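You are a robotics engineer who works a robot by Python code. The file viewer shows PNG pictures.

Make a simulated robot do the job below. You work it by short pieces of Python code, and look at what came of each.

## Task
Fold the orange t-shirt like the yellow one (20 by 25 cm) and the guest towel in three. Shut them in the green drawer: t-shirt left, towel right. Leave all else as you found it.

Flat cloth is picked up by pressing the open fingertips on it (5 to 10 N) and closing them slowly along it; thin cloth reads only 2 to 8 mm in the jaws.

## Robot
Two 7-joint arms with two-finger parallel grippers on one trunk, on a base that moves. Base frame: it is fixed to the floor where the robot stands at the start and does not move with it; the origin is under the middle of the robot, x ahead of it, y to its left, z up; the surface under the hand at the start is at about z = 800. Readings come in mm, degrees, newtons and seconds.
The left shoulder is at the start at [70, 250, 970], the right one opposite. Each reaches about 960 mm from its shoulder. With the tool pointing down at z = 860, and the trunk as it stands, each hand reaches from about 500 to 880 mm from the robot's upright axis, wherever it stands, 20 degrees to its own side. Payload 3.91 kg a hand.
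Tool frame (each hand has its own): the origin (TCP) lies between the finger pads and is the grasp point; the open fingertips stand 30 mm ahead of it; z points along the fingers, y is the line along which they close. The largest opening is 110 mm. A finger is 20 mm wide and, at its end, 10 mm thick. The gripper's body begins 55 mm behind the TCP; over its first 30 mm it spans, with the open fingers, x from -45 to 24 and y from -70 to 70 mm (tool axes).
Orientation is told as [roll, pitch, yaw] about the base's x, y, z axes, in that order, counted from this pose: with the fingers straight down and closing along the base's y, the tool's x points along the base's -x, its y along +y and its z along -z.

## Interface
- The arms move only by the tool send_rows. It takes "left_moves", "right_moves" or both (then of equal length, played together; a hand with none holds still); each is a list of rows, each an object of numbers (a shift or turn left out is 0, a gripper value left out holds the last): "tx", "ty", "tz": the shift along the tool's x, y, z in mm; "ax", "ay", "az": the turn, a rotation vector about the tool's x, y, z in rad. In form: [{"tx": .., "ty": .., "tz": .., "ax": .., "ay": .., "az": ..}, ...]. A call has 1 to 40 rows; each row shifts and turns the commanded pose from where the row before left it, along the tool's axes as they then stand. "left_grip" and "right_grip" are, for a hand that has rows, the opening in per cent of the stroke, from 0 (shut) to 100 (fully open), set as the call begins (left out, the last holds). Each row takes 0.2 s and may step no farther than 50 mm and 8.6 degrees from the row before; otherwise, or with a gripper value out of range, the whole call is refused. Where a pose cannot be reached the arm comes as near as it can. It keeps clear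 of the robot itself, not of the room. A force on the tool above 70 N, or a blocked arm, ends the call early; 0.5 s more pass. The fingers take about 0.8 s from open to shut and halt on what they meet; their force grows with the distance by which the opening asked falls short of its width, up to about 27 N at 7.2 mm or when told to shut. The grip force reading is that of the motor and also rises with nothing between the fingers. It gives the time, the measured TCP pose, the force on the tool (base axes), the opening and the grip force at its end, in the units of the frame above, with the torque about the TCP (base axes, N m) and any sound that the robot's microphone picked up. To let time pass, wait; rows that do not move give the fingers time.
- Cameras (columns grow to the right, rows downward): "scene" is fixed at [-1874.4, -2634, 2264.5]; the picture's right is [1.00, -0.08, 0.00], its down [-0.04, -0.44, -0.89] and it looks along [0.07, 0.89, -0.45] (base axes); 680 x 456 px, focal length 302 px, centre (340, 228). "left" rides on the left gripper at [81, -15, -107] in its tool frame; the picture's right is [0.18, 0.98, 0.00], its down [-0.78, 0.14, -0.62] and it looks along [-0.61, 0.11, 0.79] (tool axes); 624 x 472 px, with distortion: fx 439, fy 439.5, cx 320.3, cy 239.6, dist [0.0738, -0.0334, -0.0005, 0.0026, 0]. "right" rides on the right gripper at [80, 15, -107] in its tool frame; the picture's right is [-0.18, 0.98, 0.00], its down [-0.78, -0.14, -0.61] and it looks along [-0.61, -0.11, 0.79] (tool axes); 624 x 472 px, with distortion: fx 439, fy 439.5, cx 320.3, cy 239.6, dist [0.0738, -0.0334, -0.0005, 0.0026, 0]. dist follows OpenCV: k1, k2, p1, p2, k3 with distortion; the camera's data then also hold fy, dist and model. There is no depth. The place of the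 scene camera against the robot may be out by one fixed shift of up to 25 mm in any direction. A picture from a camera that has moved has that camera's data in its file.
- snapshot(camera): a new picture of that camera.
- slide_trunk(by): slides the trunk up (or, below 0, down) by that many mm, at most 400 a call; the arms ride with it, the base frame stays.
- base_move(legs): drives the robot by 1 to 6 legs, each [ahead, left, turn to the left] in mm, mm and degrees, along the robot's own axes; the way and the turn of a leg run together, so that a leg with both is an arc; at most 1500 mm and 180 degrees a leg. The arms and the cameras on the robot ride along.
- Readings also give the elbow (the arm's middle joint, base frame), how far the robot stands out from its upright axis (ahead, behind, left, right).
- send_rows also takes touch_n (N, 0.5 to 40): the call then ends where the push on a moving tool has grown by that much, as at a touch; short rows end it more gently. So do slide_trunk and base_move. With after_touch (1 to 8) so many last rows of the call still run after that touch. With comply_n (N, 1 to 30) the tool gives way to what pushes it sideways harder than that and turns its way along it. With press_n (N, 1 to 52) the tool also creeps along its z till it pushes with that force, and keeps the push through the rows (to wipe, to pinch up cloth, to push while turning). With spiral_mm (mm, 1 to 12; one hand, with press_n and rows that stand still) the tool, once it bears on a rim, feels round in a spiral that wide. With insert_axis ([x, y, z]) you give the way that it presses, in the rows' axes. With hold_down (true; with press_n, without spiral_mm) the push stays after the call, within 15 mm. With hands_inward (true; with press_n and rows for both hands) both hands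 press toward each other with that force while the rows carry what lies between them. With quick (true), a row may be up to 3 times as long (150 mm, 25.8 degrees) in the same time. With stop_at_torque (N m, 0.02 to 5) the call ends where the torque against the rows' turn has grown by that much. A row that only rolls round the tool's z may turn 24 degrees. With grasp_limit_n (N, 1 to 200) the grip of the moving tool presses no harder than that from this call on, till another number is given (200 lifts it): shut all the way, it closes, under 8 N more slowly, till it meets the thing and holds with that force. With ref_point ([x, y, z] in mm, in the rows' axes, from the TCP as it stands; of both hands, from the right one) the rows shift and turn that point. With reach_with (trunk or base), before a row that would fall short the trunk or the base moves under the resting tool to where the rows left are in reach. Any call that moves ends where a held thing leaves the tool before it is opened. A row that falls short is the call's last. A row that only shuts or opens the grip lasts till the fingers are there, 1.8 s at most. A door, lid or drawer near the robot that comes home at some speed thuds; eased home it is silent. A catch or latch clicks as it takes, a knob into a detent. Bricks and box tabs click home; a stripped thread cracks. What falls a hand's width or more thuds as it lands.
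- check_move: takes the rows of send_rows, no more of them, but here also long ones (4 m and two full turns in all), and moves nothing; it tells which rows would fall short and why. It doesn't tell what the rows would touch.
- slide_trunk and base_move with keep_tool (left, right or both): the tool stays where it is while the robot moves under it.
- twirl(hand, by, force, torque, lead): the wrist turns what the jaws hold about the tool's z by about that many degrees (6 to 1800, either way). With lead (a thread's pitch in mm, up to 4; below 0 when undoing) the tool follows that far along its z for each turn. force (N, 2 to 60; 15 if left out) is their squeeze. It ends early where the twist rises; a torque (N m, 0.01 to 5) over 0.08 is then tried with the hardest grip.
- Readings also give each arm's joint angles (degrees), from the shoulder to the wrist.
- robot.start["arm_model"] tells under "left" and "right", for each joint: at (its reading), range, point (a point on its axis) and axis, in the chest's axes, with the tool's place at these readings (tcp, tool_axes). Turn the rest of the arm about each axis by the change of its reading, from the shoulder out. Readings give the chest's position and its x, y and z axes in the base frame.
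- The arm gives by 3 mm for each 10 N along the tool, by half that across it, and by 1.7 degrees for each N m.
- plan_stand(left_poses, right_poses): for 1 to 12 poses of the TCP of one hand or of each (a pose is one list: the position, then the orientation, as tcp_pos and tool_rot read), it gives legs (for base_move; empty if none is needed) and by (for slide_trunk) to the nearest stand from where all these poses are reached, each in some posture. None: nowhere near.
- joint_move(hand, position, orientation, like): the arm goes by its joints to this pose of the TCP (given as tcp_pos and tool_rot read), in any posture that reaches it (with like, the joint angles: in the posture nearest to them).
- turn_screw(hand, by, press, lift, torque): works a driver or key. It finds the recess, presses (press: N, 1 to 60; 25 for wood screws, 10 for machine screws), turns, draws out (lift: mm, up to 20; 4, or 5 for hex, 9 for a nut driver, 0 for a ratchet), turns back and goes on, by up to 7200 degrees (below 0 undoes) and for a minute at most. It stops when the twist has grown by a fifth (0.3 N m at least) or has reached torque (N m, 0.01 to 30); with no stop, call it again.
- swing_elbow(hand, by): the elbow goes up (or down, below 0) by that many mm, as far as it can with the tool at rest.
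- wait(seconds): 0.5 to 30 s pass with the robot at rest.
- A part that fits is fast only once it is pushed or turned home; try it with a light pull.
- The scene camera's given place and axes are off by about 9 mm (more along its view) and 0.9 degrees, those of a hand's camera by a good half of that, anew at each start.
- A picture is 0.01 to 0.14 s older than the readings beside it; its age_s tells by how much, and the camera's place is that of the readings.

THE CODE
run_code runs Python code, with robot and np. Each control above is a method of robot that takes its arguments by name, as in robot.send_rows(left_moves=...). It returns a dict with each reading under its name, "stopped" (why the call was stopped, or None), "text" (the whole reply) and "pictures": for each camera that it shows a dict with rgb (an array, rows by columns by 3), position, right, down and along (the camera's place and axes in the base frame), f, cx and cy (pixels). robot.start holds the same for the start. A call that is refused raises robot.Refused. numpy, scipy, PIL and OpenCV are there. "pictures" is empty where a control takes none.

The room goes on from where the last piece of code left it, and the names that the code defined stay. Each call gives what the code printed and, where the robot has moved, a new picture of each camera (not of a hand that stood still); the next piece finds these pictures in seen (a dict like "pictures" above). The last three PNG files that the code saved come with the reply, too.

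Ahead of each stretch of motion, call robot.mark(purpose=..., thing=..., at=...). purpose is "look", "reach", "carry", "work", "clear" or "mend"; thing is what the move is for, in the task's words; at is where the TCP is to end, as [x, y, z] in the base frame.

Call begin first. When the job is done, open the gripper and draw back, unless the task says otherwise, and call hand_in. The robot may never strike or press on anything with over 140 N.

Request:
begin()

```text
The code runs in /workdir/runs/start0.
time: 0.0
left_tcp_pos: [416.3, -64.3, 912.0]
left_tool_rot: [-0.1, 0.4, -0.3]
left_contact_force: [0.0, 0.0, 0.0]
left_moment: [0.0, 0.0, 0.0]
left_finger_gap: 109.9
left_grasp_force: 0.0
left_joint angles: [101.2, 10.3, -80.2, 108.4, 104.5, -97.3, 99.7]
left_elbow: [459.1, 302.0, 1050.0]
right_tcp_pos: [414.5, -489.3, 911.3]
right_tool_rot: [-0.1, 0.6, -0.1]
right_contact_force: [0.0, 0.0, 0.0]
right_moment: [0.0, 0.0, 0.0]
right_finger_gap: 109.9
right_grasp_force: 0.0
right_joint angles: [153.3, 87.0, -133.3, 116.8, 101.8, -107.0, 30.4]
right_elbow: [98.0, -648.9, 994.9]
trunk travel left (down, up): [-405.0, 535.0]
robot x, y, heading: [0.6, -1.2, -0.0]
stands out: [530.0, 290.0, 360.0, 720.0]
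chest position: [2.8, -1.9, 969.3]
chest axes: [[1.0, 0.0, -0.0031], [0.0, 1.0, 0.0019], [0.0031, -0.0019, 1.0]]
at 0 s; pictures: scene, right, left
```

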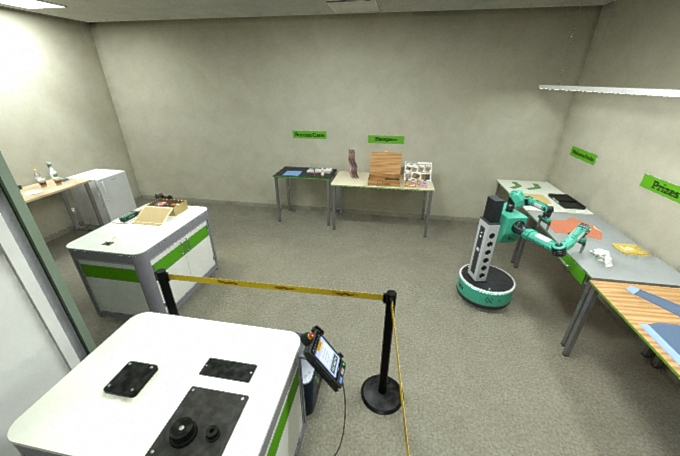

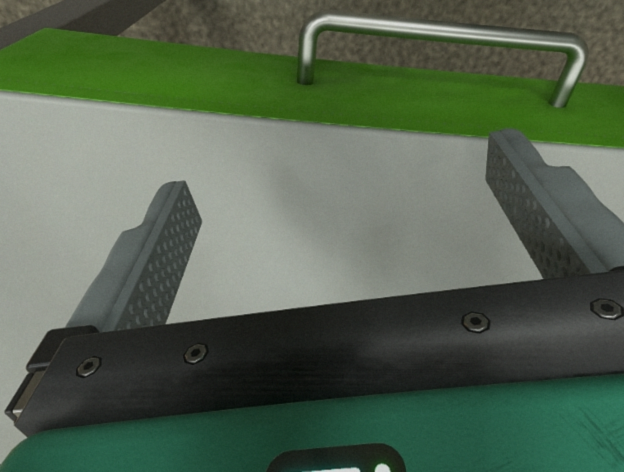

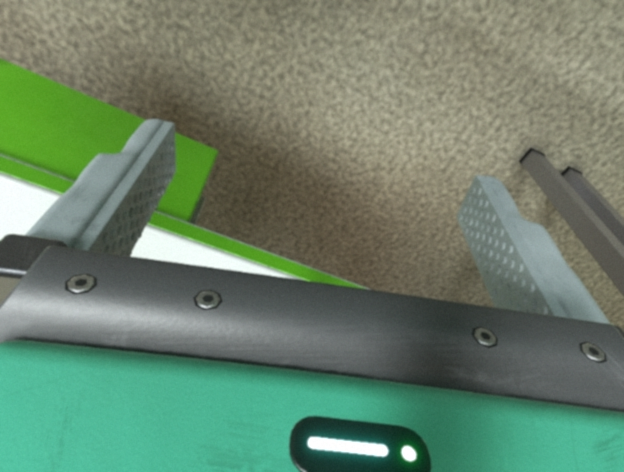

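```python
from PIL import Image
import cv2, json
S=robot.start
print(S.keys())
for k,v in S['pictures'].items():
    print(k,{a:b for a,b in v.items() if a!='rgb'})
print(json.dumps(S['arm_model'],default=lambda o: np.asarray(o).tolist()))
im=S['pictures']['scene']['rgb']
Image.fromarray(im[170:330,480:680]).resize((1400,1120),Image.BICUBIC).save('a.png')
print(S['text'])
```

```text
dict_keys(['stopped', 'text', 'time', 'left_tcp_pos', 'left_tool_rot', 'left_contact_force', 'left_moment', 'left_finger_gap', 'left_grasp_force', 'left_joint angles', 'left_elbow', 'right_tcp_pos', 'right_tool_rot', 'right_contact_force', 'right_moment', 'right_finger_gap', 'right_grasp_force', 'right_joint angles', 'right_elbow', 'trunk travel left (down, up)', 'robot x, y, heading', 'stands out', 'chest position', 'chest axes', 'pictures', 'arm_model'])
scene {'position': array([-1874.4, -2634. ,  2264.5]), 'right': array([ 0.9966, -0.0819,  0.    ]), 'down': array([-0.0366, -0.4448, -0.8949]), 'along': array([ 0.0733,  0.8919, -0.4463]), 'f': 301.6, 'cx': 340.0, 'cy': 228.0, 'age_s': 0.036}
right {'position': array([ 336.4, -475. , 1020.2]), 'right': array([ 0.1792,  0.9838, -0.0017]), 'down': array([ 0.7824, -0.1415,  0.6065]), 'along': array([ 0.5964, -0.1101, -0.7951]), 'f': 439.0, 'cx': 320.3, 'cy': 239.6, 'fy': 439.5, 'dist': array([ 0.0738, -0.0334, -0.0005,  0.0026,  0.    ]), 'model': 'radial', 'age_s': 0.026}
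left {'position': array([ 335.8,  -78.5, 1020. ]), 'right': array([-1.739e-01,  9.848e-01,  4.000e-04]), 'down': array([0.7802, 0.1376, 0.6101]), 'along': array([ 0.6008,  0.1064, -0.7922]), 'f': 439.0, 'cx': 320.3, 'cy': 239.6, 'fy': 439.5, 'dist': array([ 0.0738, -0.0334, -0.0005,  0.0026,  0.    ]), 'model': 'radial', 'age_s': 0.042}
{"left": {"at": [101.25, 10.29, -80.18, 108.41, 104.5, -97.26, 99.75], "range": [[-66.0, 170.0], [-23.0, 147.0], [-147.0, 147.0], [2.0, 144.0], [-164.0, 164.0], [-115.0, 115.0], [-172.0, 172.0]], "point": [[67.0, 176.3, 0.2], [67.0, 251.9, 0.1], [182.7, 273.4, 23.4], [455.6, 304.1, 81.9], [454.3, 185.8, 102.6], [410.8, -59.8, 135.8], [410.8, -60.1, 80.8]], "axis": [[0.0, -1.0, 0.0019], [-0.1981, 0.0019, 0.9802], [-0.9644, -0.179, -0.1945], [0.225, -0.1697, -0.9595], [0.1729, 0.976, -0.1321], [-0.9847, 0.1743, -0.0009], [0.0001, 0.0058, 1.0]], "slides": [false, false, false, false, false, false, false], "tcp": [410.7, -60.9, -54.2], "tool_axes": [[-1.0, 0.005, 0.0001], [0.005, 1.0, -0.0058], [-0.0001, -0.0058, -1.0]]}, "right": {"at": [153.29, 87.03, -133.29, 116.8, 101.82, -106.95, 30.42], "range": [[-66.0, 170.0], [-23.0, 147.0], [-147.0, 147.0], [2.0, 144.0], [-164.0, 164.0], [-115.0, 115.0], [-172.0, 172.0]], "point": [[67.0, -172.5, 0.9], [67.0, -248.1, 1.0], [69.8, -367.9, 6.8], [95.0, -646.8, 27.2], [201.8, -606.9, 64.9], [409.9, -485.0, 136.7], [409.6, -485.3, 81.7]], "axis": [[0.0, -1.0, 0.0019], [0.8946, -0.0009, -0.4468], [0.0231, -0.9986, 0.0483], [-0.3452, 0.0373, 0.9378], [0.827, 0.4845, 0.2851], [0.505, -0.8631, 0.0018], [-0.005, -0.005, -1.0]], "slides": [false, false, false, false, false, false, false], "tcp": [409.0, -485.9, -53.3], "tool_axes": [[-1.0, 0.0015, 0.005], [0.0015, 1.0, -0.005], [-0.005, -0.005, -1.0]]}}
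time: 0.0
left_tcp_pos: [416.3, -64.3, 912.0]
left_tool_rot: [-0.1, 0.4, -0.3]
left_contact_force: [0.0, 0.0, 0.0]
left_moment: [0.0, 0.0, 0.0]
left_finger_gap: 109.9
left_grasp_force: 0.0
left_joint angles: [101.2, 10.3, -80.2, 108.4, 104.5, -97.3, 99.7]
left_elbow: [459.1, 302.0, 1050.0]
right_tcp_pos: [414.5, -489.3, 911.3]
right_tool_rot: [-0.1, 0.6, -0.1]
right_contact_force: [0.0, 0.0, 0.0]
right_moment: [0.0, 0.0, 0.0]
right_finger_gap: 109.9
right_grasp_force: 0.0
right_joint angles: [153.3, 87.0, -133.3, 116.8, 101.8, -107.0, 30.4]
right_elbow: [98.0, -648.9, 994.9]
trunk travel left (down, up): [-405.0, 535.0]
robot x, y, heading: [0.6, -1.2, -0.0]
stands out: [530.0, 290.0, 360.0, 720.0]
chest position: [2.8, -1.9, 969.3]
chest axes: [[1.0, 0.0, -0.0031], [0.0, 1.0, 0.0019], [0.0031, -0.0019, 1.0]]
at 0 s; pictures: a.png
```

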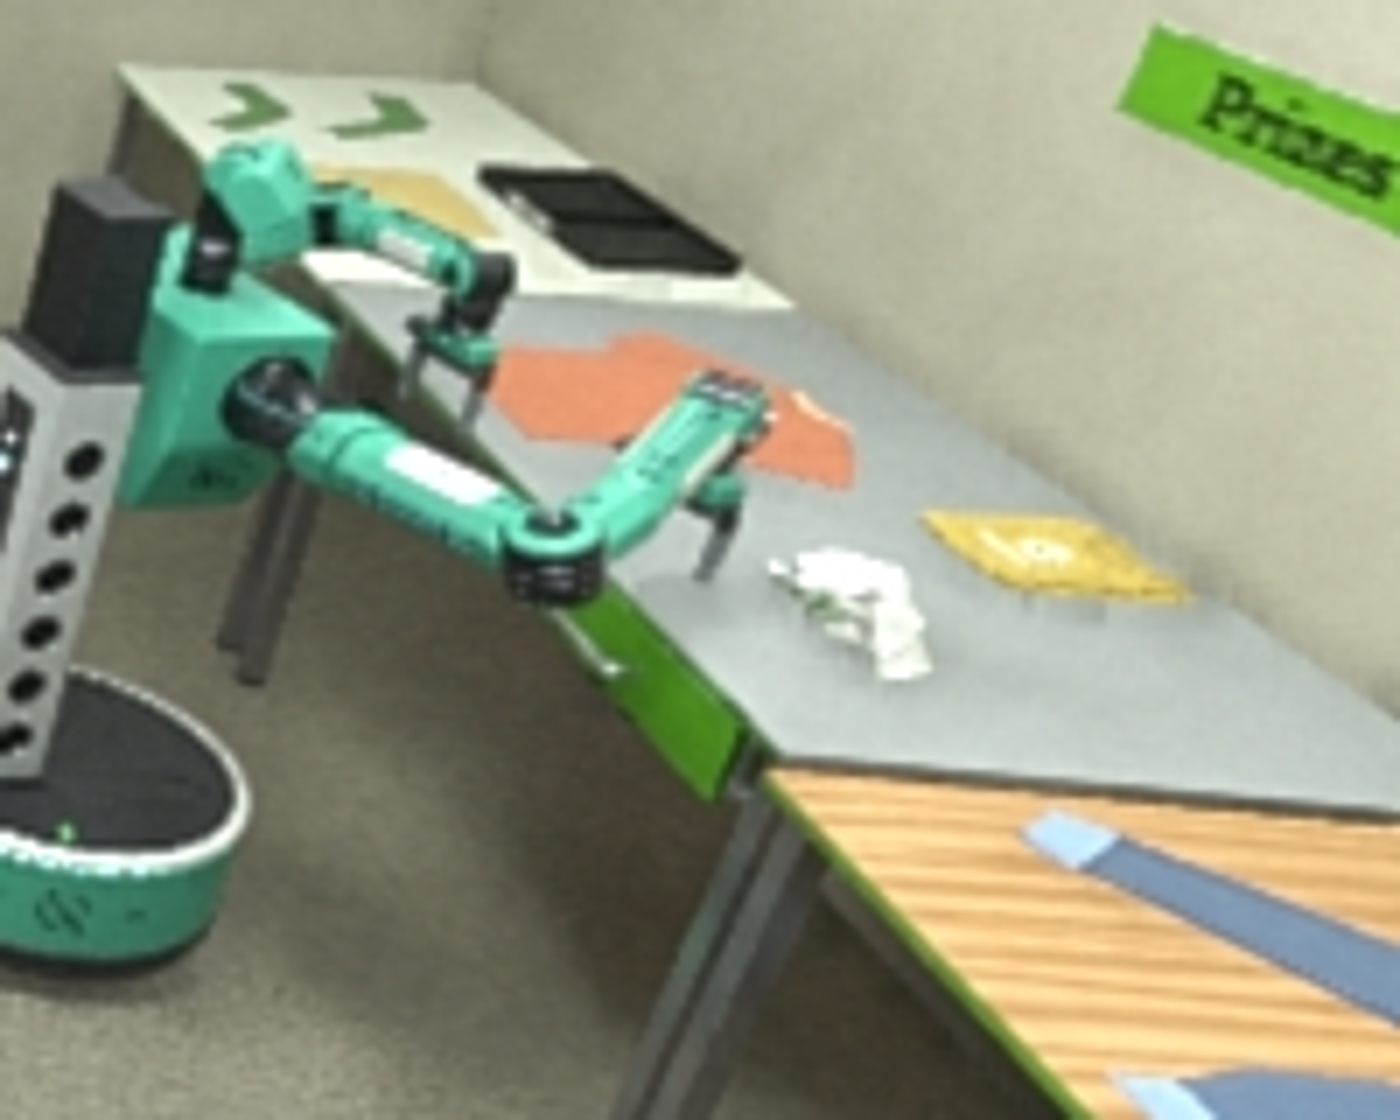

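```python
from scipy.spatial.transform import Rotation as Rot
from PIL import ImageDraw
def proj(p,P):
    P=np.asarray(P,float); d=P-p['position']
    x=d@p['right']; y=d@p['down']; z=d@p['along']
    z=np.where(z>1e-3,z,np.nan)
    x=x/z;y=y/z
    if 'dist' in p:
        k1,k2,p1,p2,k3=p['dist']; r2=x*x+y*y
        bad=r2>1.3
        rad=1+k1*r2+k2*r2**2+k3*r2**3
        x,y=x*rad+2*p1*x*y+p2*(r2+2*x*x), y*rad+p1*(r2+2*y*y)+2*p2*x*y
        x=np.where(bad,np.nan,x)
    return np.stack([p['f']*x+p['cx'],p.get('fy',p['f'])*y+p['cy']],-1)
def ray(p,u,v):
    if 'dist' in p:
        K=np.array([[p['f'],0,p['cx']],[0,p['fy'],p['cy']],[0,0,1]])
        x,y=cv2.undistortPoints(np.array([[[u,v]]],float),K,np.array(p['dist']))[0,0]
    else:
        x,y=(u-p['cx'])/p['f'],(v-p['cy'])/p['f']
    d=x*p['right']+y*p['down']+p['along']
    return d/np.linalg.norm(d)
def bp(p,u,v,z=800):
    d=ray(p,u,v); t=(z-p['position'][2])/d[2]
    return p['position']+t*d
def tri(obs):
    A=np.zeros((3,3));b=np.zeros(3)
    for p,u,v in obs:
        d=ray(p,u,v);M=np.eye(3)-np.outer(d,d);A+=M;b+=M@p['position']
    X=np.linalg.solve(A,b)
    return X,[np.round(proj(p,X)-[u,v],1) for p,u,v in obs]
def ortho(p,xr,yr,z=800,s=1.0,grid=100,name=None):
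    # up = +x, left = +y
    xs=np.arange(xr[1],xr[0],-1/s); ys=np.arange(yr[1],yr[0],-1/s)
    X,Y=np.meshgrid(xs,ys,indexing='ij')
    uv=proj(p,np.stack([X,Y,np.full_like(X,z)],-1)); uv=np.nan_to_num(uv,nan=-100).astype(np.float32)
    o=cv2.remap(p['rgb'],uv[...,0],uv[...,1],cv2.INTER_CUBIC)
    if name is None: return o
    return drawgrid(o,xr,yr,s,grid,name)
def drawgrid(o,xr,yr,s,grid,name):
    I=Image.fromarray(o);D=ImageDraw.Draw(I,'RGBA')
    for x in range(int(np.ceil(xr[0]/grid)*grid),int(xr[1])+1,grid):
        r=(xr[1]-x)*s;D.line([(0,r),(I.width,r)],fill=(0,0,255,70));D.text((2,r+1),str(x),fill=(0,0,255,255))
    for y in range(int(np.ceil(yr[0]/grid)*grid),int(yr[1])+1,grid):
        c=(yr[1]-y)*s;D.line([(c,0),(c,I.height)],fill=(0,0,255,70));D.text((c+2,2),str(y),fill=(0,0,255,255))
    I.save(name);return o
ims=[robot.snapshot(camera='scene')['pictures']['scene'] for i in range(6)]
ps=dict(ims[0]); ps['rgb']=np.mean([i['rgb'] for i in ims],0).astype(np.uint8)
ortho(ps,(200,1300),(-1200,700),s=0.75,name='a.png')
```

```text
at 0 s; pictures: a.png
```

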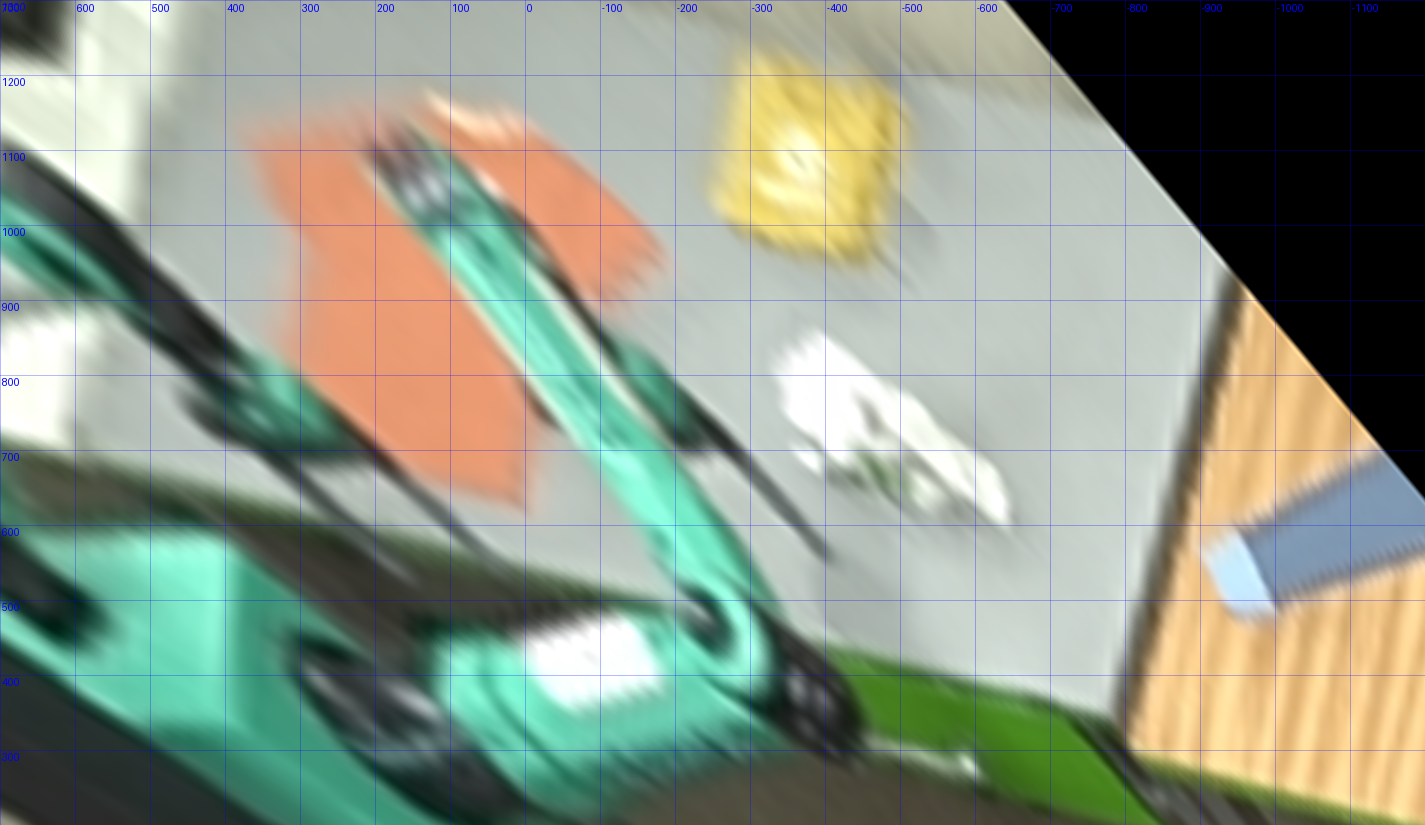

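```python
pr=S['pictures']['right'];pl=S['pictures']['left']
for u,v in [(0,92),(200,109),(400,127),(623,147)]: print('R edge',bp(pr,u,v).round())
for u,v in [(0,157),(180,218),(365,288)]: print('L edge',bp(pl,u,v).round())
for u,v in [(0,172),(170,232),(340,286)]: print('L edge2',bp(pl,u,v).round())
a=ortho(pr,(200,700),(-900,200),s=1.2);b=ortho(pl,(200,700),(-900,200),s=1.2)
o=np.where(a.sum(-1,keepdims=True)>0,a,b)
drawgrid(o,(200,700),(-900,200),1.2,100,'a.png')
for n in ['left','right']:
    print(n, S[n+'_tcp_pos'], S[n+'_tool_rot'])
```

```text
R edge [ 384. -644.  800.]
R edge [ 408. -551.  800.]
R edge [ 436. -451.  800.]
R edge [ 470. -337.  800.]
L edge [ 477. -229.  800.]
L edge [ 501. -136.  800.]
L edge [539. -11. 800.]
L edge2 [ 487. -232.  800.]
L edge2 [ 513. -142.  800.]
L edge2 [540. -29. 800.]
left [416.3, -64.3, 912.0] [-0.1, 0.4, -0.3]
right [414.5, -489.3, 911.3] [-0.1, 0.6, -0.1]
at 0 s; pictures: a.png
```

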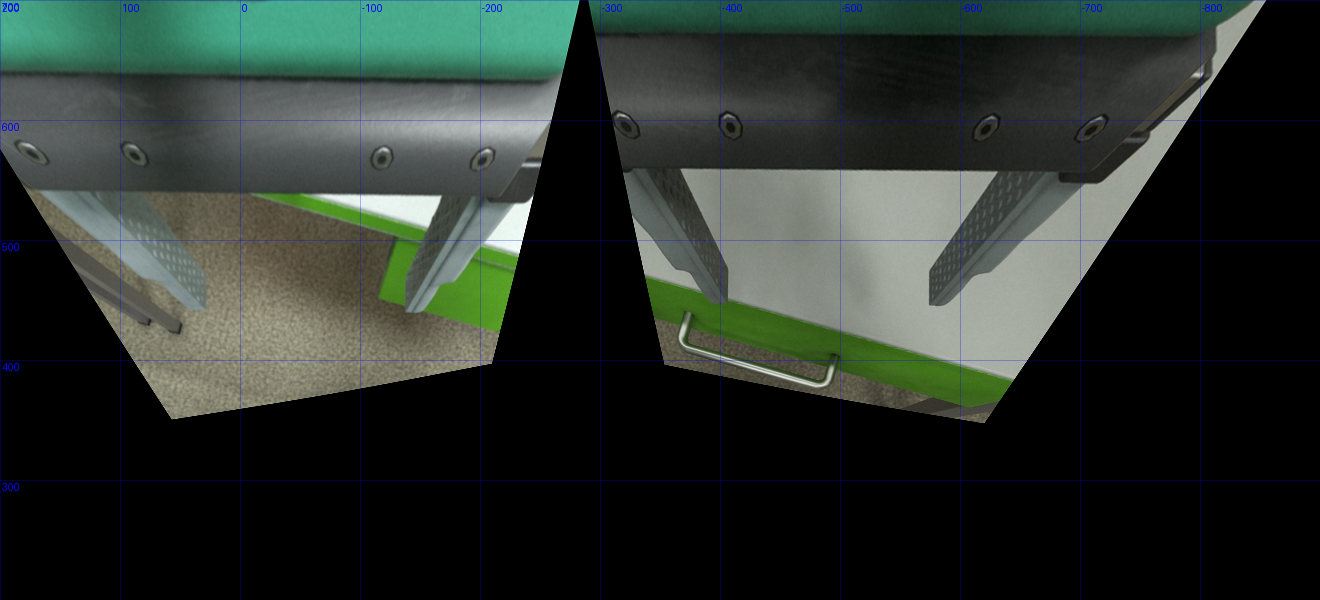

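```python
R0=np.diag([-1.,1,-1])
def rpy2R(r): return Rot.from_euler('xyz',r,degrees=True).as_matrix()@R0
def R2rpy(R): return Rot.from_matrix(R@R0).as_euler('xyz',degrees=True)
last=S
def upd(r,show=True):
    global last
    last=r
    if show:
        print('t',r['time'],'stopped:',r['stopped'],'base',r['robot x, y, heading'],'chest z',r['chest position'][2])
        for h in ['left','right']:
            print(' ',h,r[h+'_tcp_pos'],r[h+'_tool_rot'],'F',r[h+'_contact_force'],'gap',r[h+'_finger_gap'],'gf',r[h+'_grasp_force'],'q',r[h+'_joint angles'])
    return r
robot.mark(purpose='look',thing='orange t-shirt and guest towel',at=[416,-64,1312])
r=upd(robot.slide_trunk(by=400))
print(r['text'])
```

```text
t 5.6 stopped: None base [0.6, -1.2, -0.0] chest z 1369.0
  left [416.8, -64.9, 1311.9] [0.0, 0.4, -0.3] F [0.4, 0.2, 0.4] gap 109.9 gf 0.2 q [101.4, 10.3, -80.3, 108.5, 104.7, -97.1, 99.8]
  right [414.8, -490.0, 1310.9] [0.0, 0.7, -0.1] F [0.0, 0.3, -0.2] gap 109.9 gf 0.0 q [152.6, 87.2, -132.4, 116.9, 101.9, -107.2, 30.5]
time: 5.6
left_tcp_pos: [416.8, -64.9, 1311.9]
left_tool_rot: [0.0, 0.4, -0.3]
left_contact_force: [0.4, 0.2, 0.4]
left_moment: [-0.02, 0.06, 0.0]
left_finger_gap: 109.9
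left_grasp_force: 0.2
left_joint angles: [101.4, 10.3, -80.3, 108.5, 104.7, -97.1, 99.8]
left_elbow: [457.8, 302.0, 1451.0]
right_tcp_pos: [414.8, -490.0, 1310.9]
right_tool_rot: [0.0, 0.7, -0.1]
right_contact_force: [0.0, 0.3, -0.2]
right_moment: [-0.04, 0.0, -0.02]
right_finger_gap: 109.9
right_grasp_force: 0.0
right_joint angles: [152.6, 87.2, -132.4, 116.9, 101.9, -107.2, 30.5]
right_elbow: [97.8, -649.0, 1393.0]
trunk travel left (down, up): [-805.0, 135.0]
robot x, y, heading: [0.6, -1.2, -0.0]
stands out: [530.0, 290.0, 360.0, 720.0]
chest position: [4.3, -2.7, 1369.0]
chest axes: [[1.0, 0.0, -0.0031], [0.0, 1.0, 0.002], [0.0031, -0.002, 1.0]]
at 6 s; pictures: scene, right, left
```

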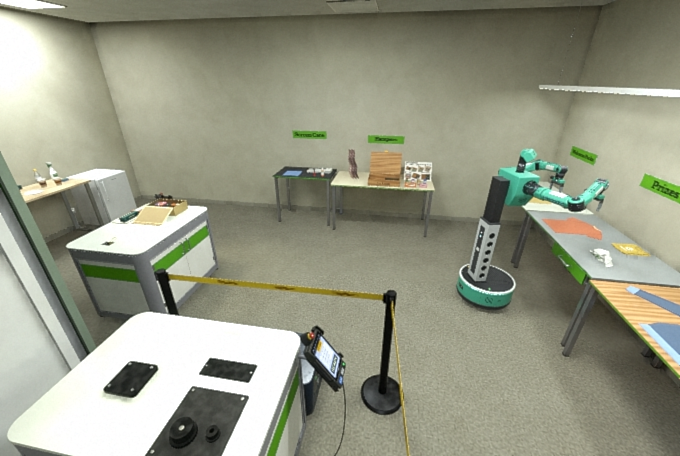

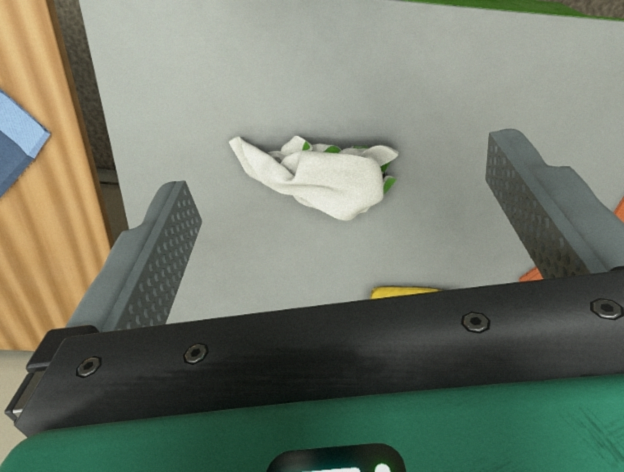

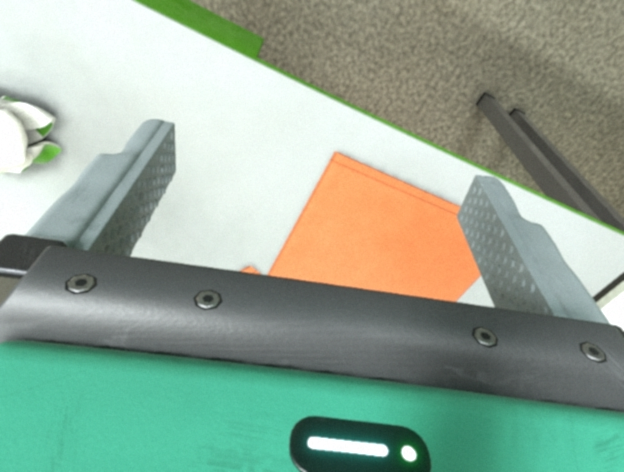

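```python
TH=np.radians(-14.5)
def Tm(): return np.array([[np.cos(TH),-np.sin(TH),0],[np.sin(TH),np.cos(TH),0],[0,0,1]])
def t2b(p): return Tm()@np.asarray(p,float)
def b2t(p): return Tm().T@np.asarray(p,float)
def camT(p):
    q=dict(p)
    for k in ['position','right','down','along']: q[k]=b2t(p[k])
    return q
def avg(cam,n=4):
    ims=[robot.snapshot(camera=cam)['pictures'][cam] for i in range(n)]
    p=dict(ims[-1]); p['rgb']=np.mean([i['rgb'] for i in ims],0).astype(np.uint8); return camT(p)
P1={c:avg(c) for c in ['scene','left','right']}
ortho(P1['scene'],(400,1400),(-800,900),s=0.8,name='a.png')
ortho(P1['left'],(400,1100),(-400,900),s=1,name='b.png')
ortho(P1['right'],(400,1200),(-800,300),s=1.2,name='c.png')
```

```text
at 6 s; pictures: a.png, b.png, c.png
```

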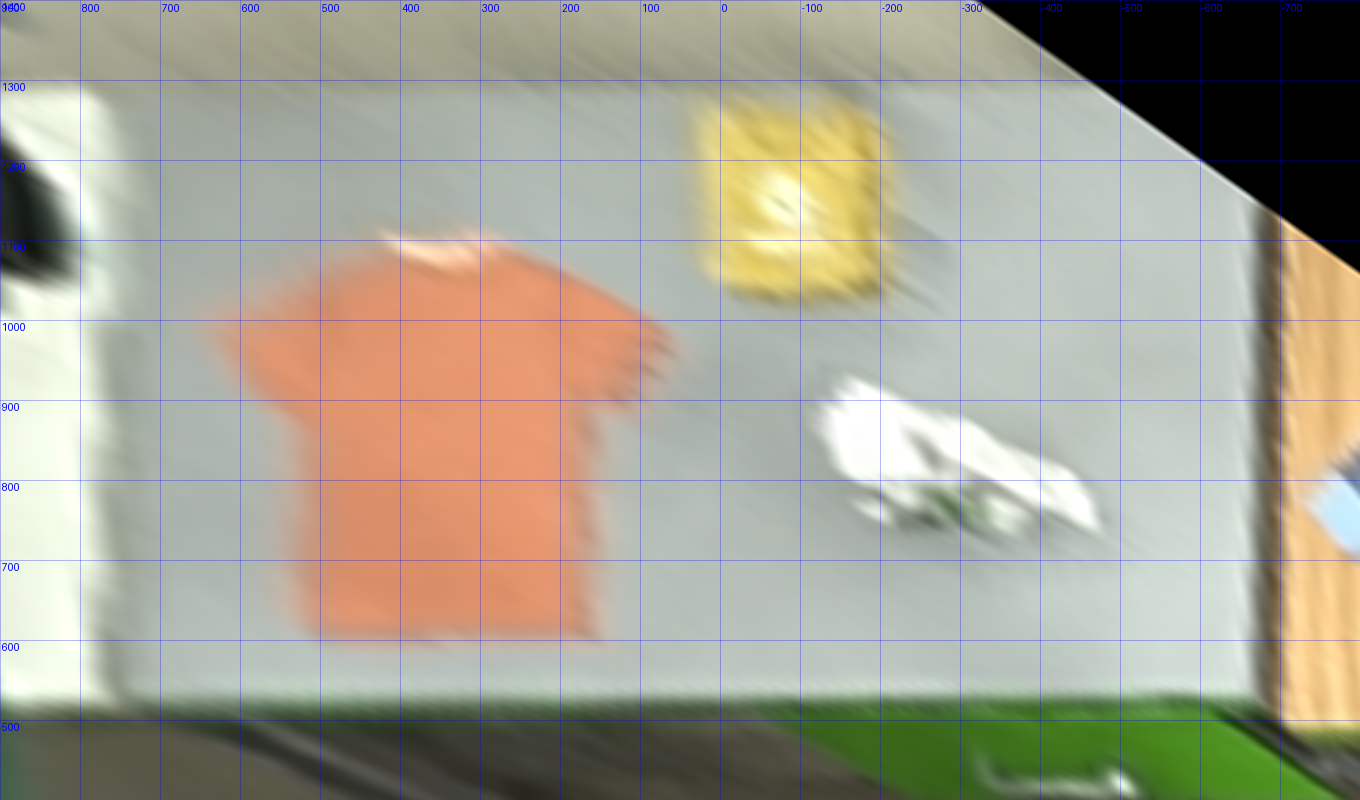

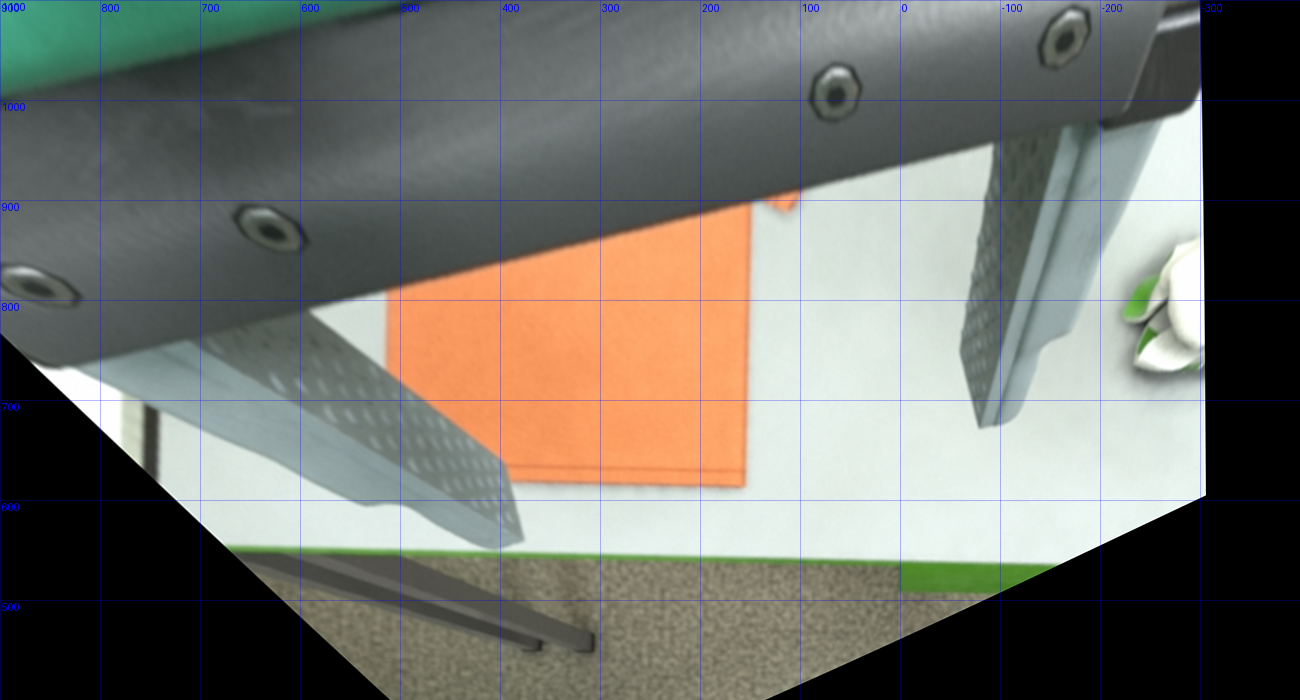

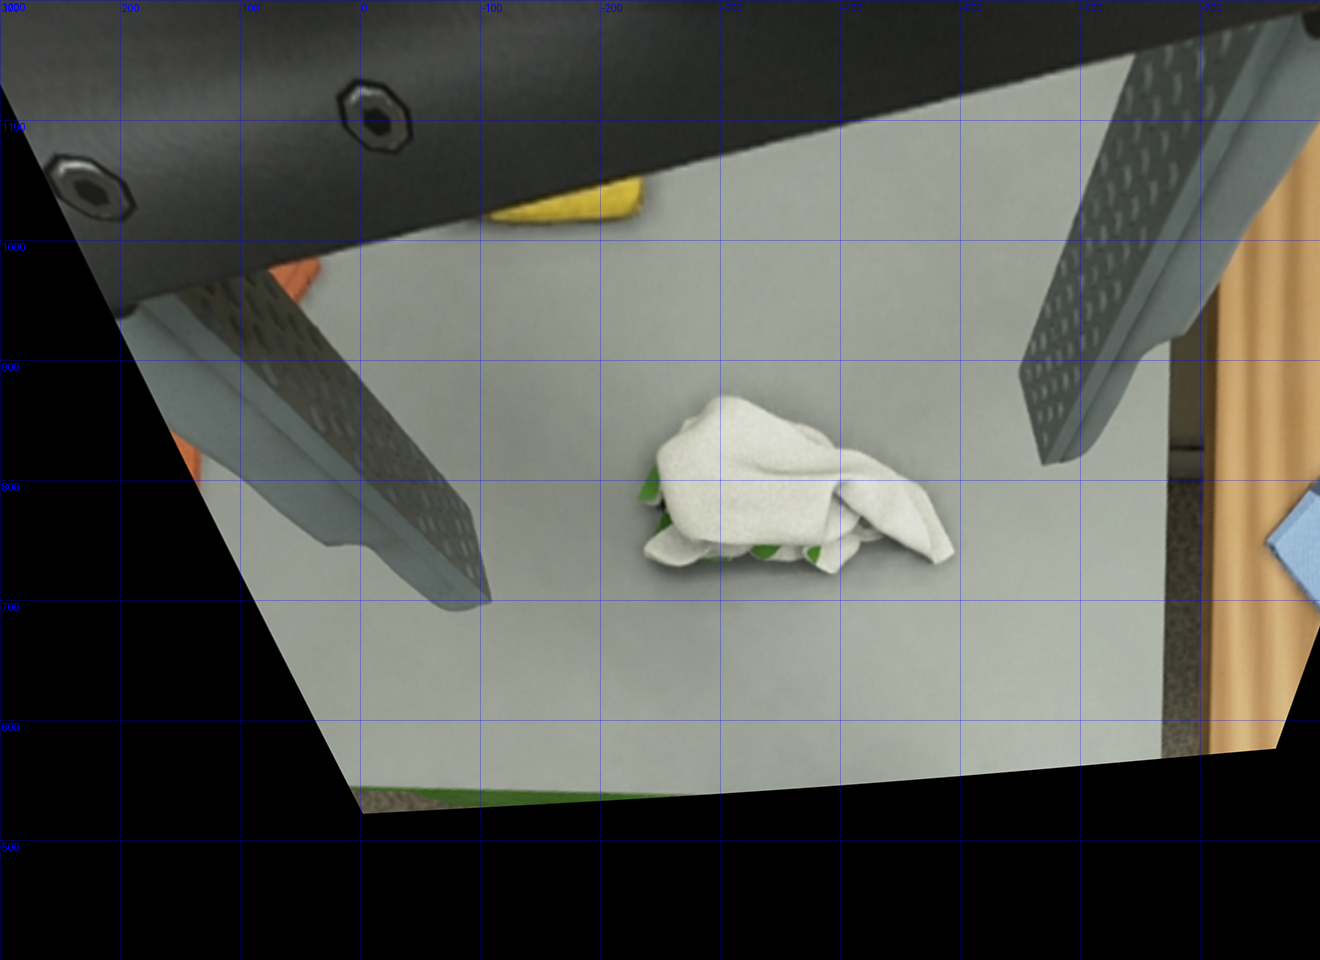

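```python
TH=np.radians(-15.7)
def leg_to(u,v,head_deg=0):
    x,y,h=last['robot x, y, heading']; h=np.radians(h)
    g=t2b([u,v,0]); d=np.array([g[0]-x,g[1]-y]); dth=TH+np.radians(head_deg)-h
    a=-(h+dth/2); d=np.array([[np.cos(a),-np.sin(a)],[np.sin(a),np.cos(a)]])@d
    if abs(dth)>1e-6: d=d*(dth/2)/np.sin(dth/2)
    return [float(d[0]),float(d[1]),float(np.degrees(dth))]
def baseT():
    x,y,h=last['robot x, y, heading']; return np.r_[b2t([x,y,0])[:2],h-np.degrees(TH)].round(1)
def poseT(h,r=None):
    r=r or last
    return b2t(r[h+'_tcp_pos']), Tm().T@rpy2R(r[h+'_tool_rot'])
def upd(r,show=True):
    global last
    last=r
    if show:
        print('t',r['time'],'stopped:',r['stopped'],'baseT',baseT(),'chest z',r['chest position'][2])
        for h in ['left','right']:
            p,R=poseT(h)
            print(' ',h,p.round(1),R2rpy(R).round(1),'F',b2t(r[h+'_contact_force']).round(1),'gap',r[h+'_finger_gap'],'gf',r[h+'_grasp_force'],'q',np.round(r[h+'_joint angles']).astype(int).tolist())
    return r
L=leg_to(310,350);print(L)
robot.mark(purpose='reach',thing='orange t-shirt',at=t2b([726,286,1312]).tolist())
r=upd(robot.base_move(legs=[L]))
P2={c:avg(c) for c in ['scene','left','right']}
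ortho(P2['left'],(650,1300),(-100,800),s=1.4,name='b.png')
ortho(P2['right'],(650,1350),(-600,300),s=1.4,name='c.png')
```

```text
[355.25013877044233, 306.4449607435513, -15.7]
t 8.9 stopped: None baseT [324.7 352.1  -0.9] chest z 1368.9
  left [ 740.1  280.6 1311.6] [-0.1  0.5 -1.4] F [0.2 0.2 0.2] gap 109.9 gf 0.1 q [101, 10, -80, 108, 105, -97, 100]
  right [ 729.6 -144.7 1311. ] [-0.1  0.8 -1.2] F [-0.5  0.1 -0.2] gap 109.9 gf 0.1 q [152, 87, -132, 117, 102, -107, 31]
at 9 s; pictures: scene, right, left, b.png, c.png
```

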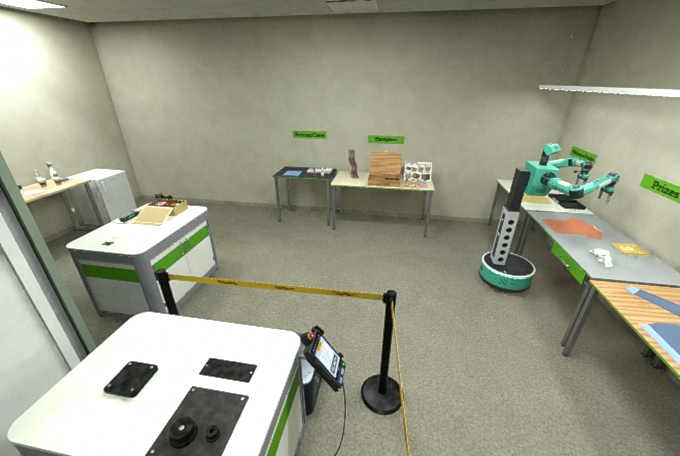

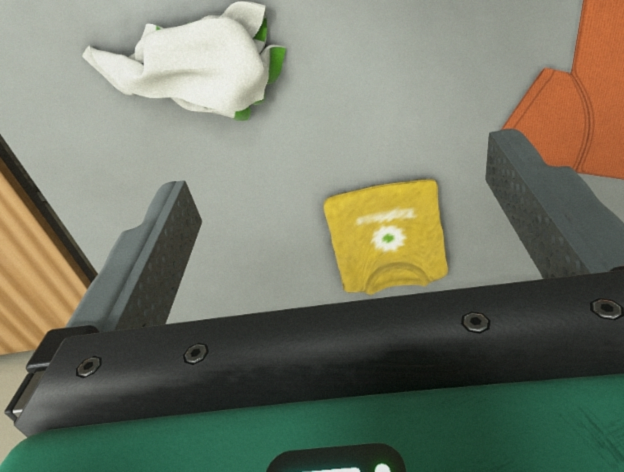

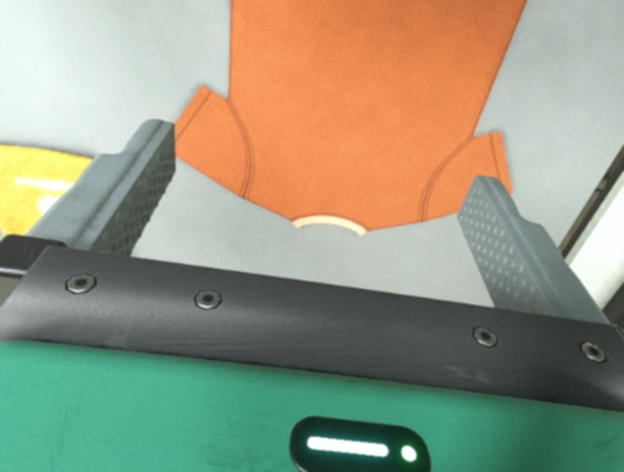

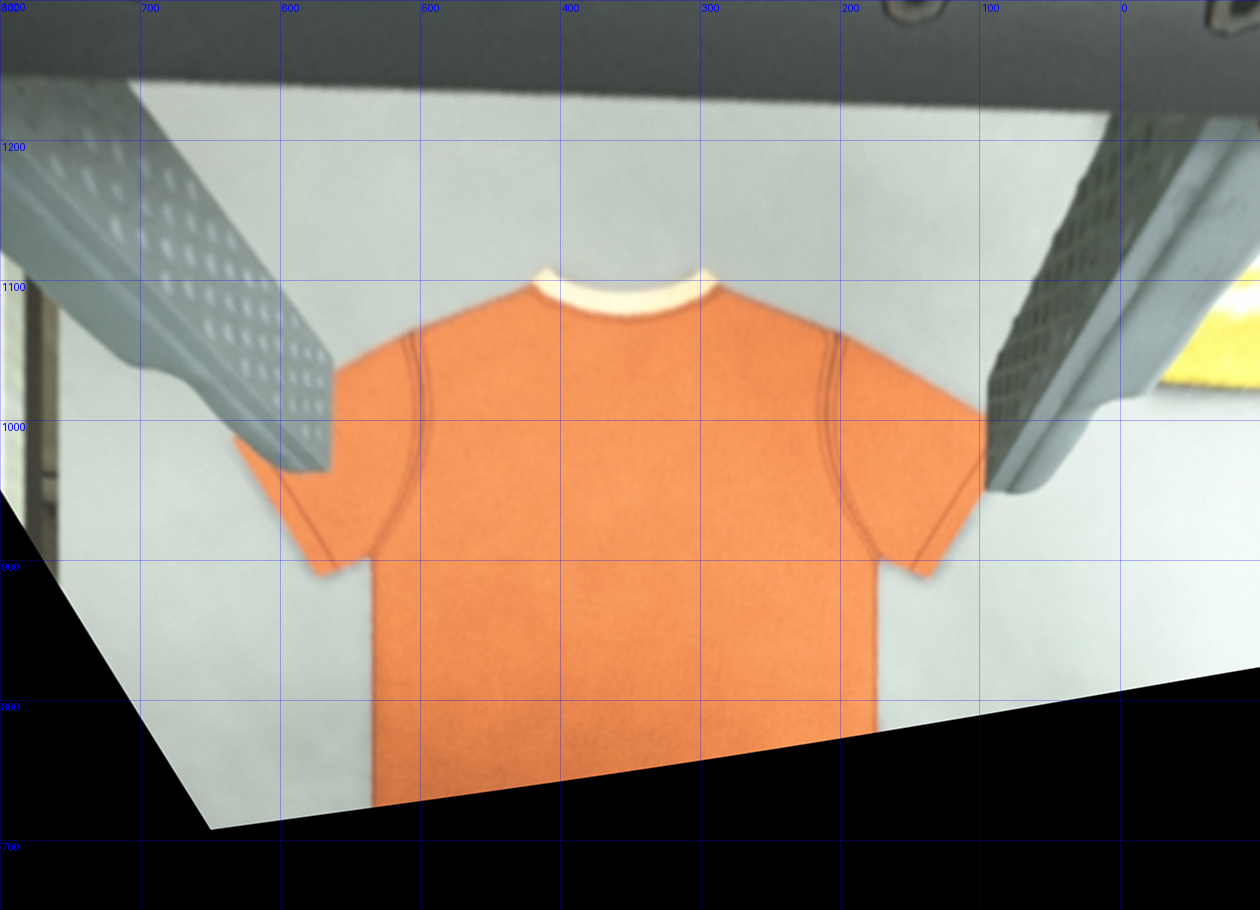

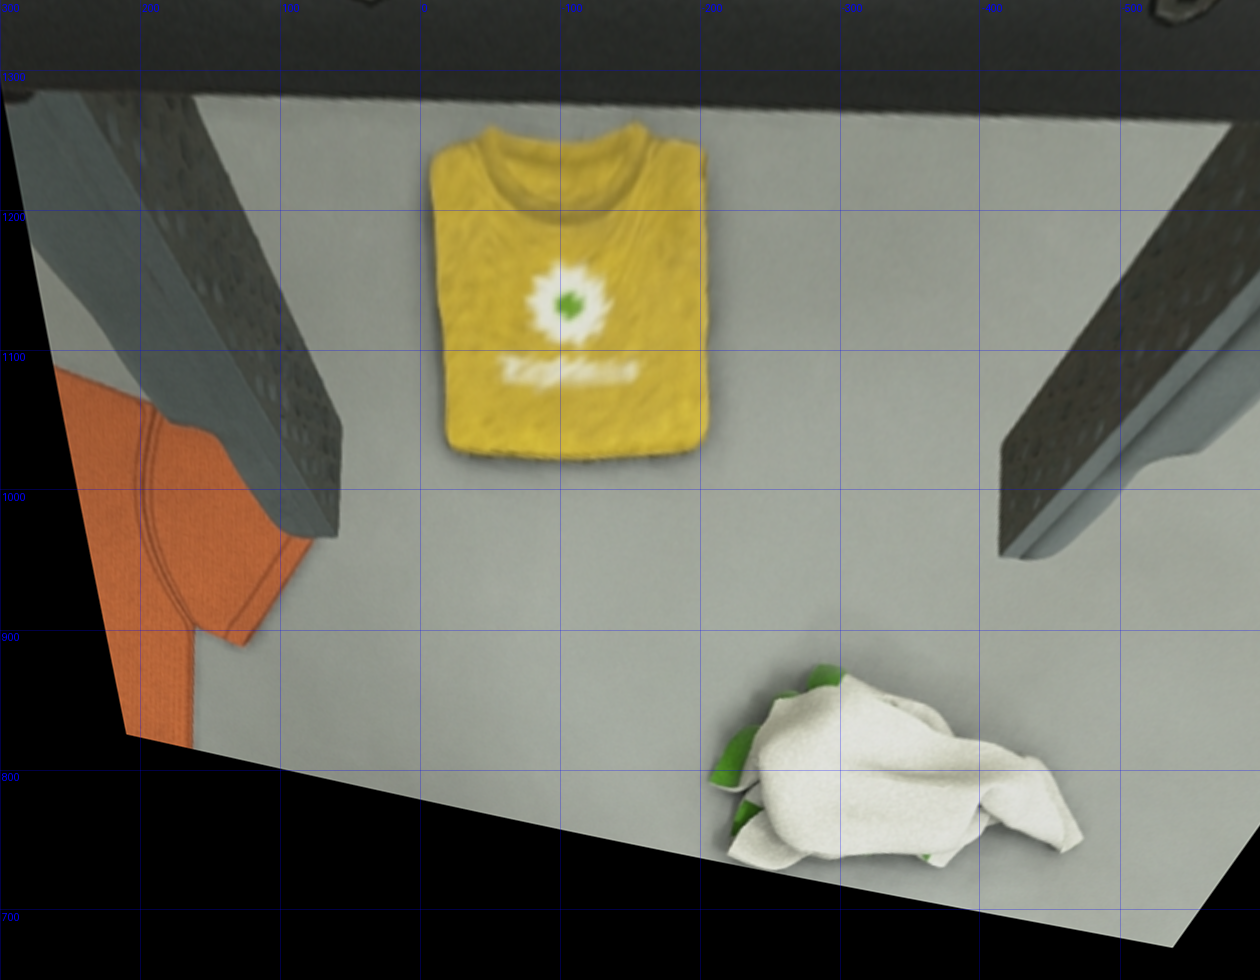

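```python
from scipy.optimize import least_squares
AM=S['arm_model']
def fk(h,q,full=False):
    m=AM[h]; R=np.eye(3); t=np.zeros(3); pts=[]
    for i in range(7):
        a=np.array(m['axis'][i],float);a/=np.linalg.norm(a);p=np.array(m['point'][i],float)
        pts.append(R@p+t)
        Ri=Rot.from_rotvec(a*np.radians(q[i]-m['at'][i])).as_matrix()
        t=t+R@(p-Ri@p); R=R@Ri
    P=R@np.array(m['tcp'])+t; Rt=R@np.array(m['tool_axes']).T
    return (P,Rt,np.array(pts)) if full else (P,Rt)
def ik(h,pT,RT,base,cz,q0):
    # base=(u,v,head deg) in table frame
    Rb=Rot.from_euler('z',base[2],degrees=True).as_matrix()
    p=Rb.T@(np.asarray(pT,float)-[base[0],base[1],cz])-[3,0,0]; R=Rb.T@RT
    lo,hi=np.array(AM[h]['range']).T; q0=np.clip(q0,lo+1,hi-1)
    def f(q):
        P,Rt=fk(h,q)
        m=np.minimum(q-lo,hi-q)
        return np.r_[P-p,300*Rot.from_matrix(Rt@R.T).as_rotvec(),0.01*(q-q0),0.05*np.maximum(0,20-m)]
    s=least_squares(f,q0,bounds=(lo,hi)); e=f(s.x)
    el=Rb@fk(h,s.x,True)[2][3]+[base[0],base[1],cz]
    return s.x,np.linalg.norm(e[:6]),np.minimum(s.x-lo,hi-s.x).min(),el
for h in ['left','right']:
    print(fk(h,last[h+'_joint angles'])[0])
B=baseT()
keys={'left':[((972,608,830),(0,0,0)),((972,454,960),(20,0,0)),((972,270,830),(45,0,0)),((630,194,830),(0,0,0)),((630,330,830),(-45,0,0)),((1060,430,830),(0,0,0)),((850,430,1040),(0,20,0)),((630,430,830),(0,40,0))]}
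for cz in [1000,1080,1160,1240]:
    print(cz); q=np.array(last['left_joint angles'])
    for p,r_ in keys['left']:
        q,e,m,el=ik('left',p,rpy2R(r_),B,cz,q); print('  ',p,r_,q.round(),round(e,1),round(m),el.round())
```

```text
[410.34205165 -59.98765228 -54.08299521]
[ 408.01907724 -485.50334447  -53.16684161]
1000
   (972, 608, 830) (0, 0, 0) [ 92.  44. -90.  90.  91. -92.  47.] 0.0 23 [ 700.  863. 1009.]
   (972, 454, 960) (20, 0, 0) [ 118.   15. -114.   77.  109.  -98.   55.] 0.0 17 [ 745.  681. 1180.]
   (972, 270, 830) (45, 0, 0) [  98.  -23. -122.   38.   97. -113.   54.] 0.0 0 [ 752.  425. 1044.]
   (630, 194, 830) (0, 0, 0) [ 96.  -7. -91. 111.  95. -86. 119.] 0.0 16 [ 787.  528. 1041.]
   (630, 330, 830) (-45, 0, 0) [ 75.  36. -84. 144.  66. -55. 111.] 4.8 0 [723. 818. 917.]
   (1060, 430, 830) (0, 0, 0) [ 89.  15. -84.  61.  86. -94.  46.] 0.0 21 [788. 683. 994.]
   (850, 430, 1040) (0, 20, 0) [ 124.   24. -106.   87.  138. -101.   62.] 0.0 14 [ 711.  741. 1204.]
   (630, 430, 830) (0, 40, 0) [ 109.   29. -115.  125.  138.  -72.   77.] 0.0 19 [ 740.  775. 1111.]
1080
   (972, 608, 830) (0, 0, 0) [ 87.  44. -94.  89.  88. -84.  46.] 0.0 31 [ 701.  861. 1061.]
   (972, 454, 960) (20, 0, 0) [ 108.   17. -110.   80.  100.  -97.   60.] 0.0 18 [ 767.  694. 1198.]
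   (972, 270, 830) (45, 0, 0) [  86.  -23. -113.   34.   81. -113.   54.] 0.1 0 [ 753.  424. 1051.]
   (630, 194, 830) (0, 0, 0) [ 77.  -7. -91. 110.  78. -95. 117.] 0.0 16 [779. 531. 990.]
   (630, 330, 830) (-45, 0, 0) [ 58.  38. -85. 141.  53. -56. 103.] 0.0 3 [680. 827. 908.]
   (1060, 430, 830) (0, 0, 0) [ 80.  15. -80.  60.  78. -92.  45.] 0.0 23 [ 783.  680. 1014.]
   (850, 430, 1040) (0, 20, 0) [111.  27. -98.  92. 127. -99.  67.] 0.0 16 [ 742.  759. 1207.]
   (630, 430, 830) (0, 40, 0) [  91.   31. -109.  122.  122.  -75.   82.] 0.0 22 [ 752.  785. 1082.]
1160
   (972, 608, 830) (0, 0, 0) [ 81.  42. -98.  86.  84. -76.  46.] 0.0 39 [ 705.  852. 1111.]
   (972, 454, 960) (20, 0, 0) [  98.   18. -106.   81.   91.  -96.   62.] 0.0 19 [ 781.  700. 1211.]
   (972, 270, 830) (45, 0, 0) [  71.  -23.  -90.   28.   48. -114.   50.] 7.6 0 [ 734.  423. 1045.]
   (630, 194, 830) (0, 0, 0) [ 63.  -5. -93. 107.  65. -97. 112.] 0.0 18 [749. 542. 982.]
   (630, 330, 830) (-45, 0, 0) [ 48.  39. -88. 135.  45. -50.  96.] 0.0 9 [640. 834. 943.]
   (1060, 430, 830) (0, 0, 0) [ 73.  13. -79.  56.  73. -86.  43.] 0.0 29 [ 775.  669. 1049.]
   (850, 430, 1040) (0, 20, 0) [ 99.  28. -93.  96. 116. -98.  70.] 0.0 17 [ 757.  767. 1214.]
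   (630, 430, 830) (0, 40, 0) [  76.   31. -105.  117.  110.  -79.   82.] 0.0 27 [ 740.  788. 1071.]
1240
   (972, 608, 830) (0, 0, 0) [  76.   39. -101.   80.   82.  -69.   45.] 0.0 46 [ 711.  836. 1157.]
   (972, 454, 960) (20, 0, 0) [  89.   17. -104.   79.   83.  -94.   63.] 0.0 21 [ 785.  698. 1228.]
   (972, 270, 830) (45, 0, 0) [  65.  -23.  -90.   25.   43. -107.   51.] 25.1 0 [ 719.  423. 1086.]
   (630, 194, 830) (0, 0, 0) [ 51.  -3. -93. 101.  51. -97. 104.] 0.0 18 [703. 555. 988.]
   (630, 330, 830) (-45, 0, 0) [ 38.  39. -88. 126.  42. -44.  87.] 0.0 18 [602. 834. 986.]
   (1060, 430, 830) (0, 0, 0) [ 67.  10. -78.  49.  68. -81.  39.] 0.0 33 [ 764.  646. 1088.]
   (850, 430, 1040) (0, 20, 0) [ 87.  28. -89.  96. 106. -97.  70.] 0.0 18 [ 760.  768. 1221.]
   (630, 430, 830) (0, 40, 0) [  63.   31. -102.  110.   99.  -81.   78.] 0.0 34 [ 713.  785. 1077.]
at 9 s; pictures: none, as the robot has not moved
```

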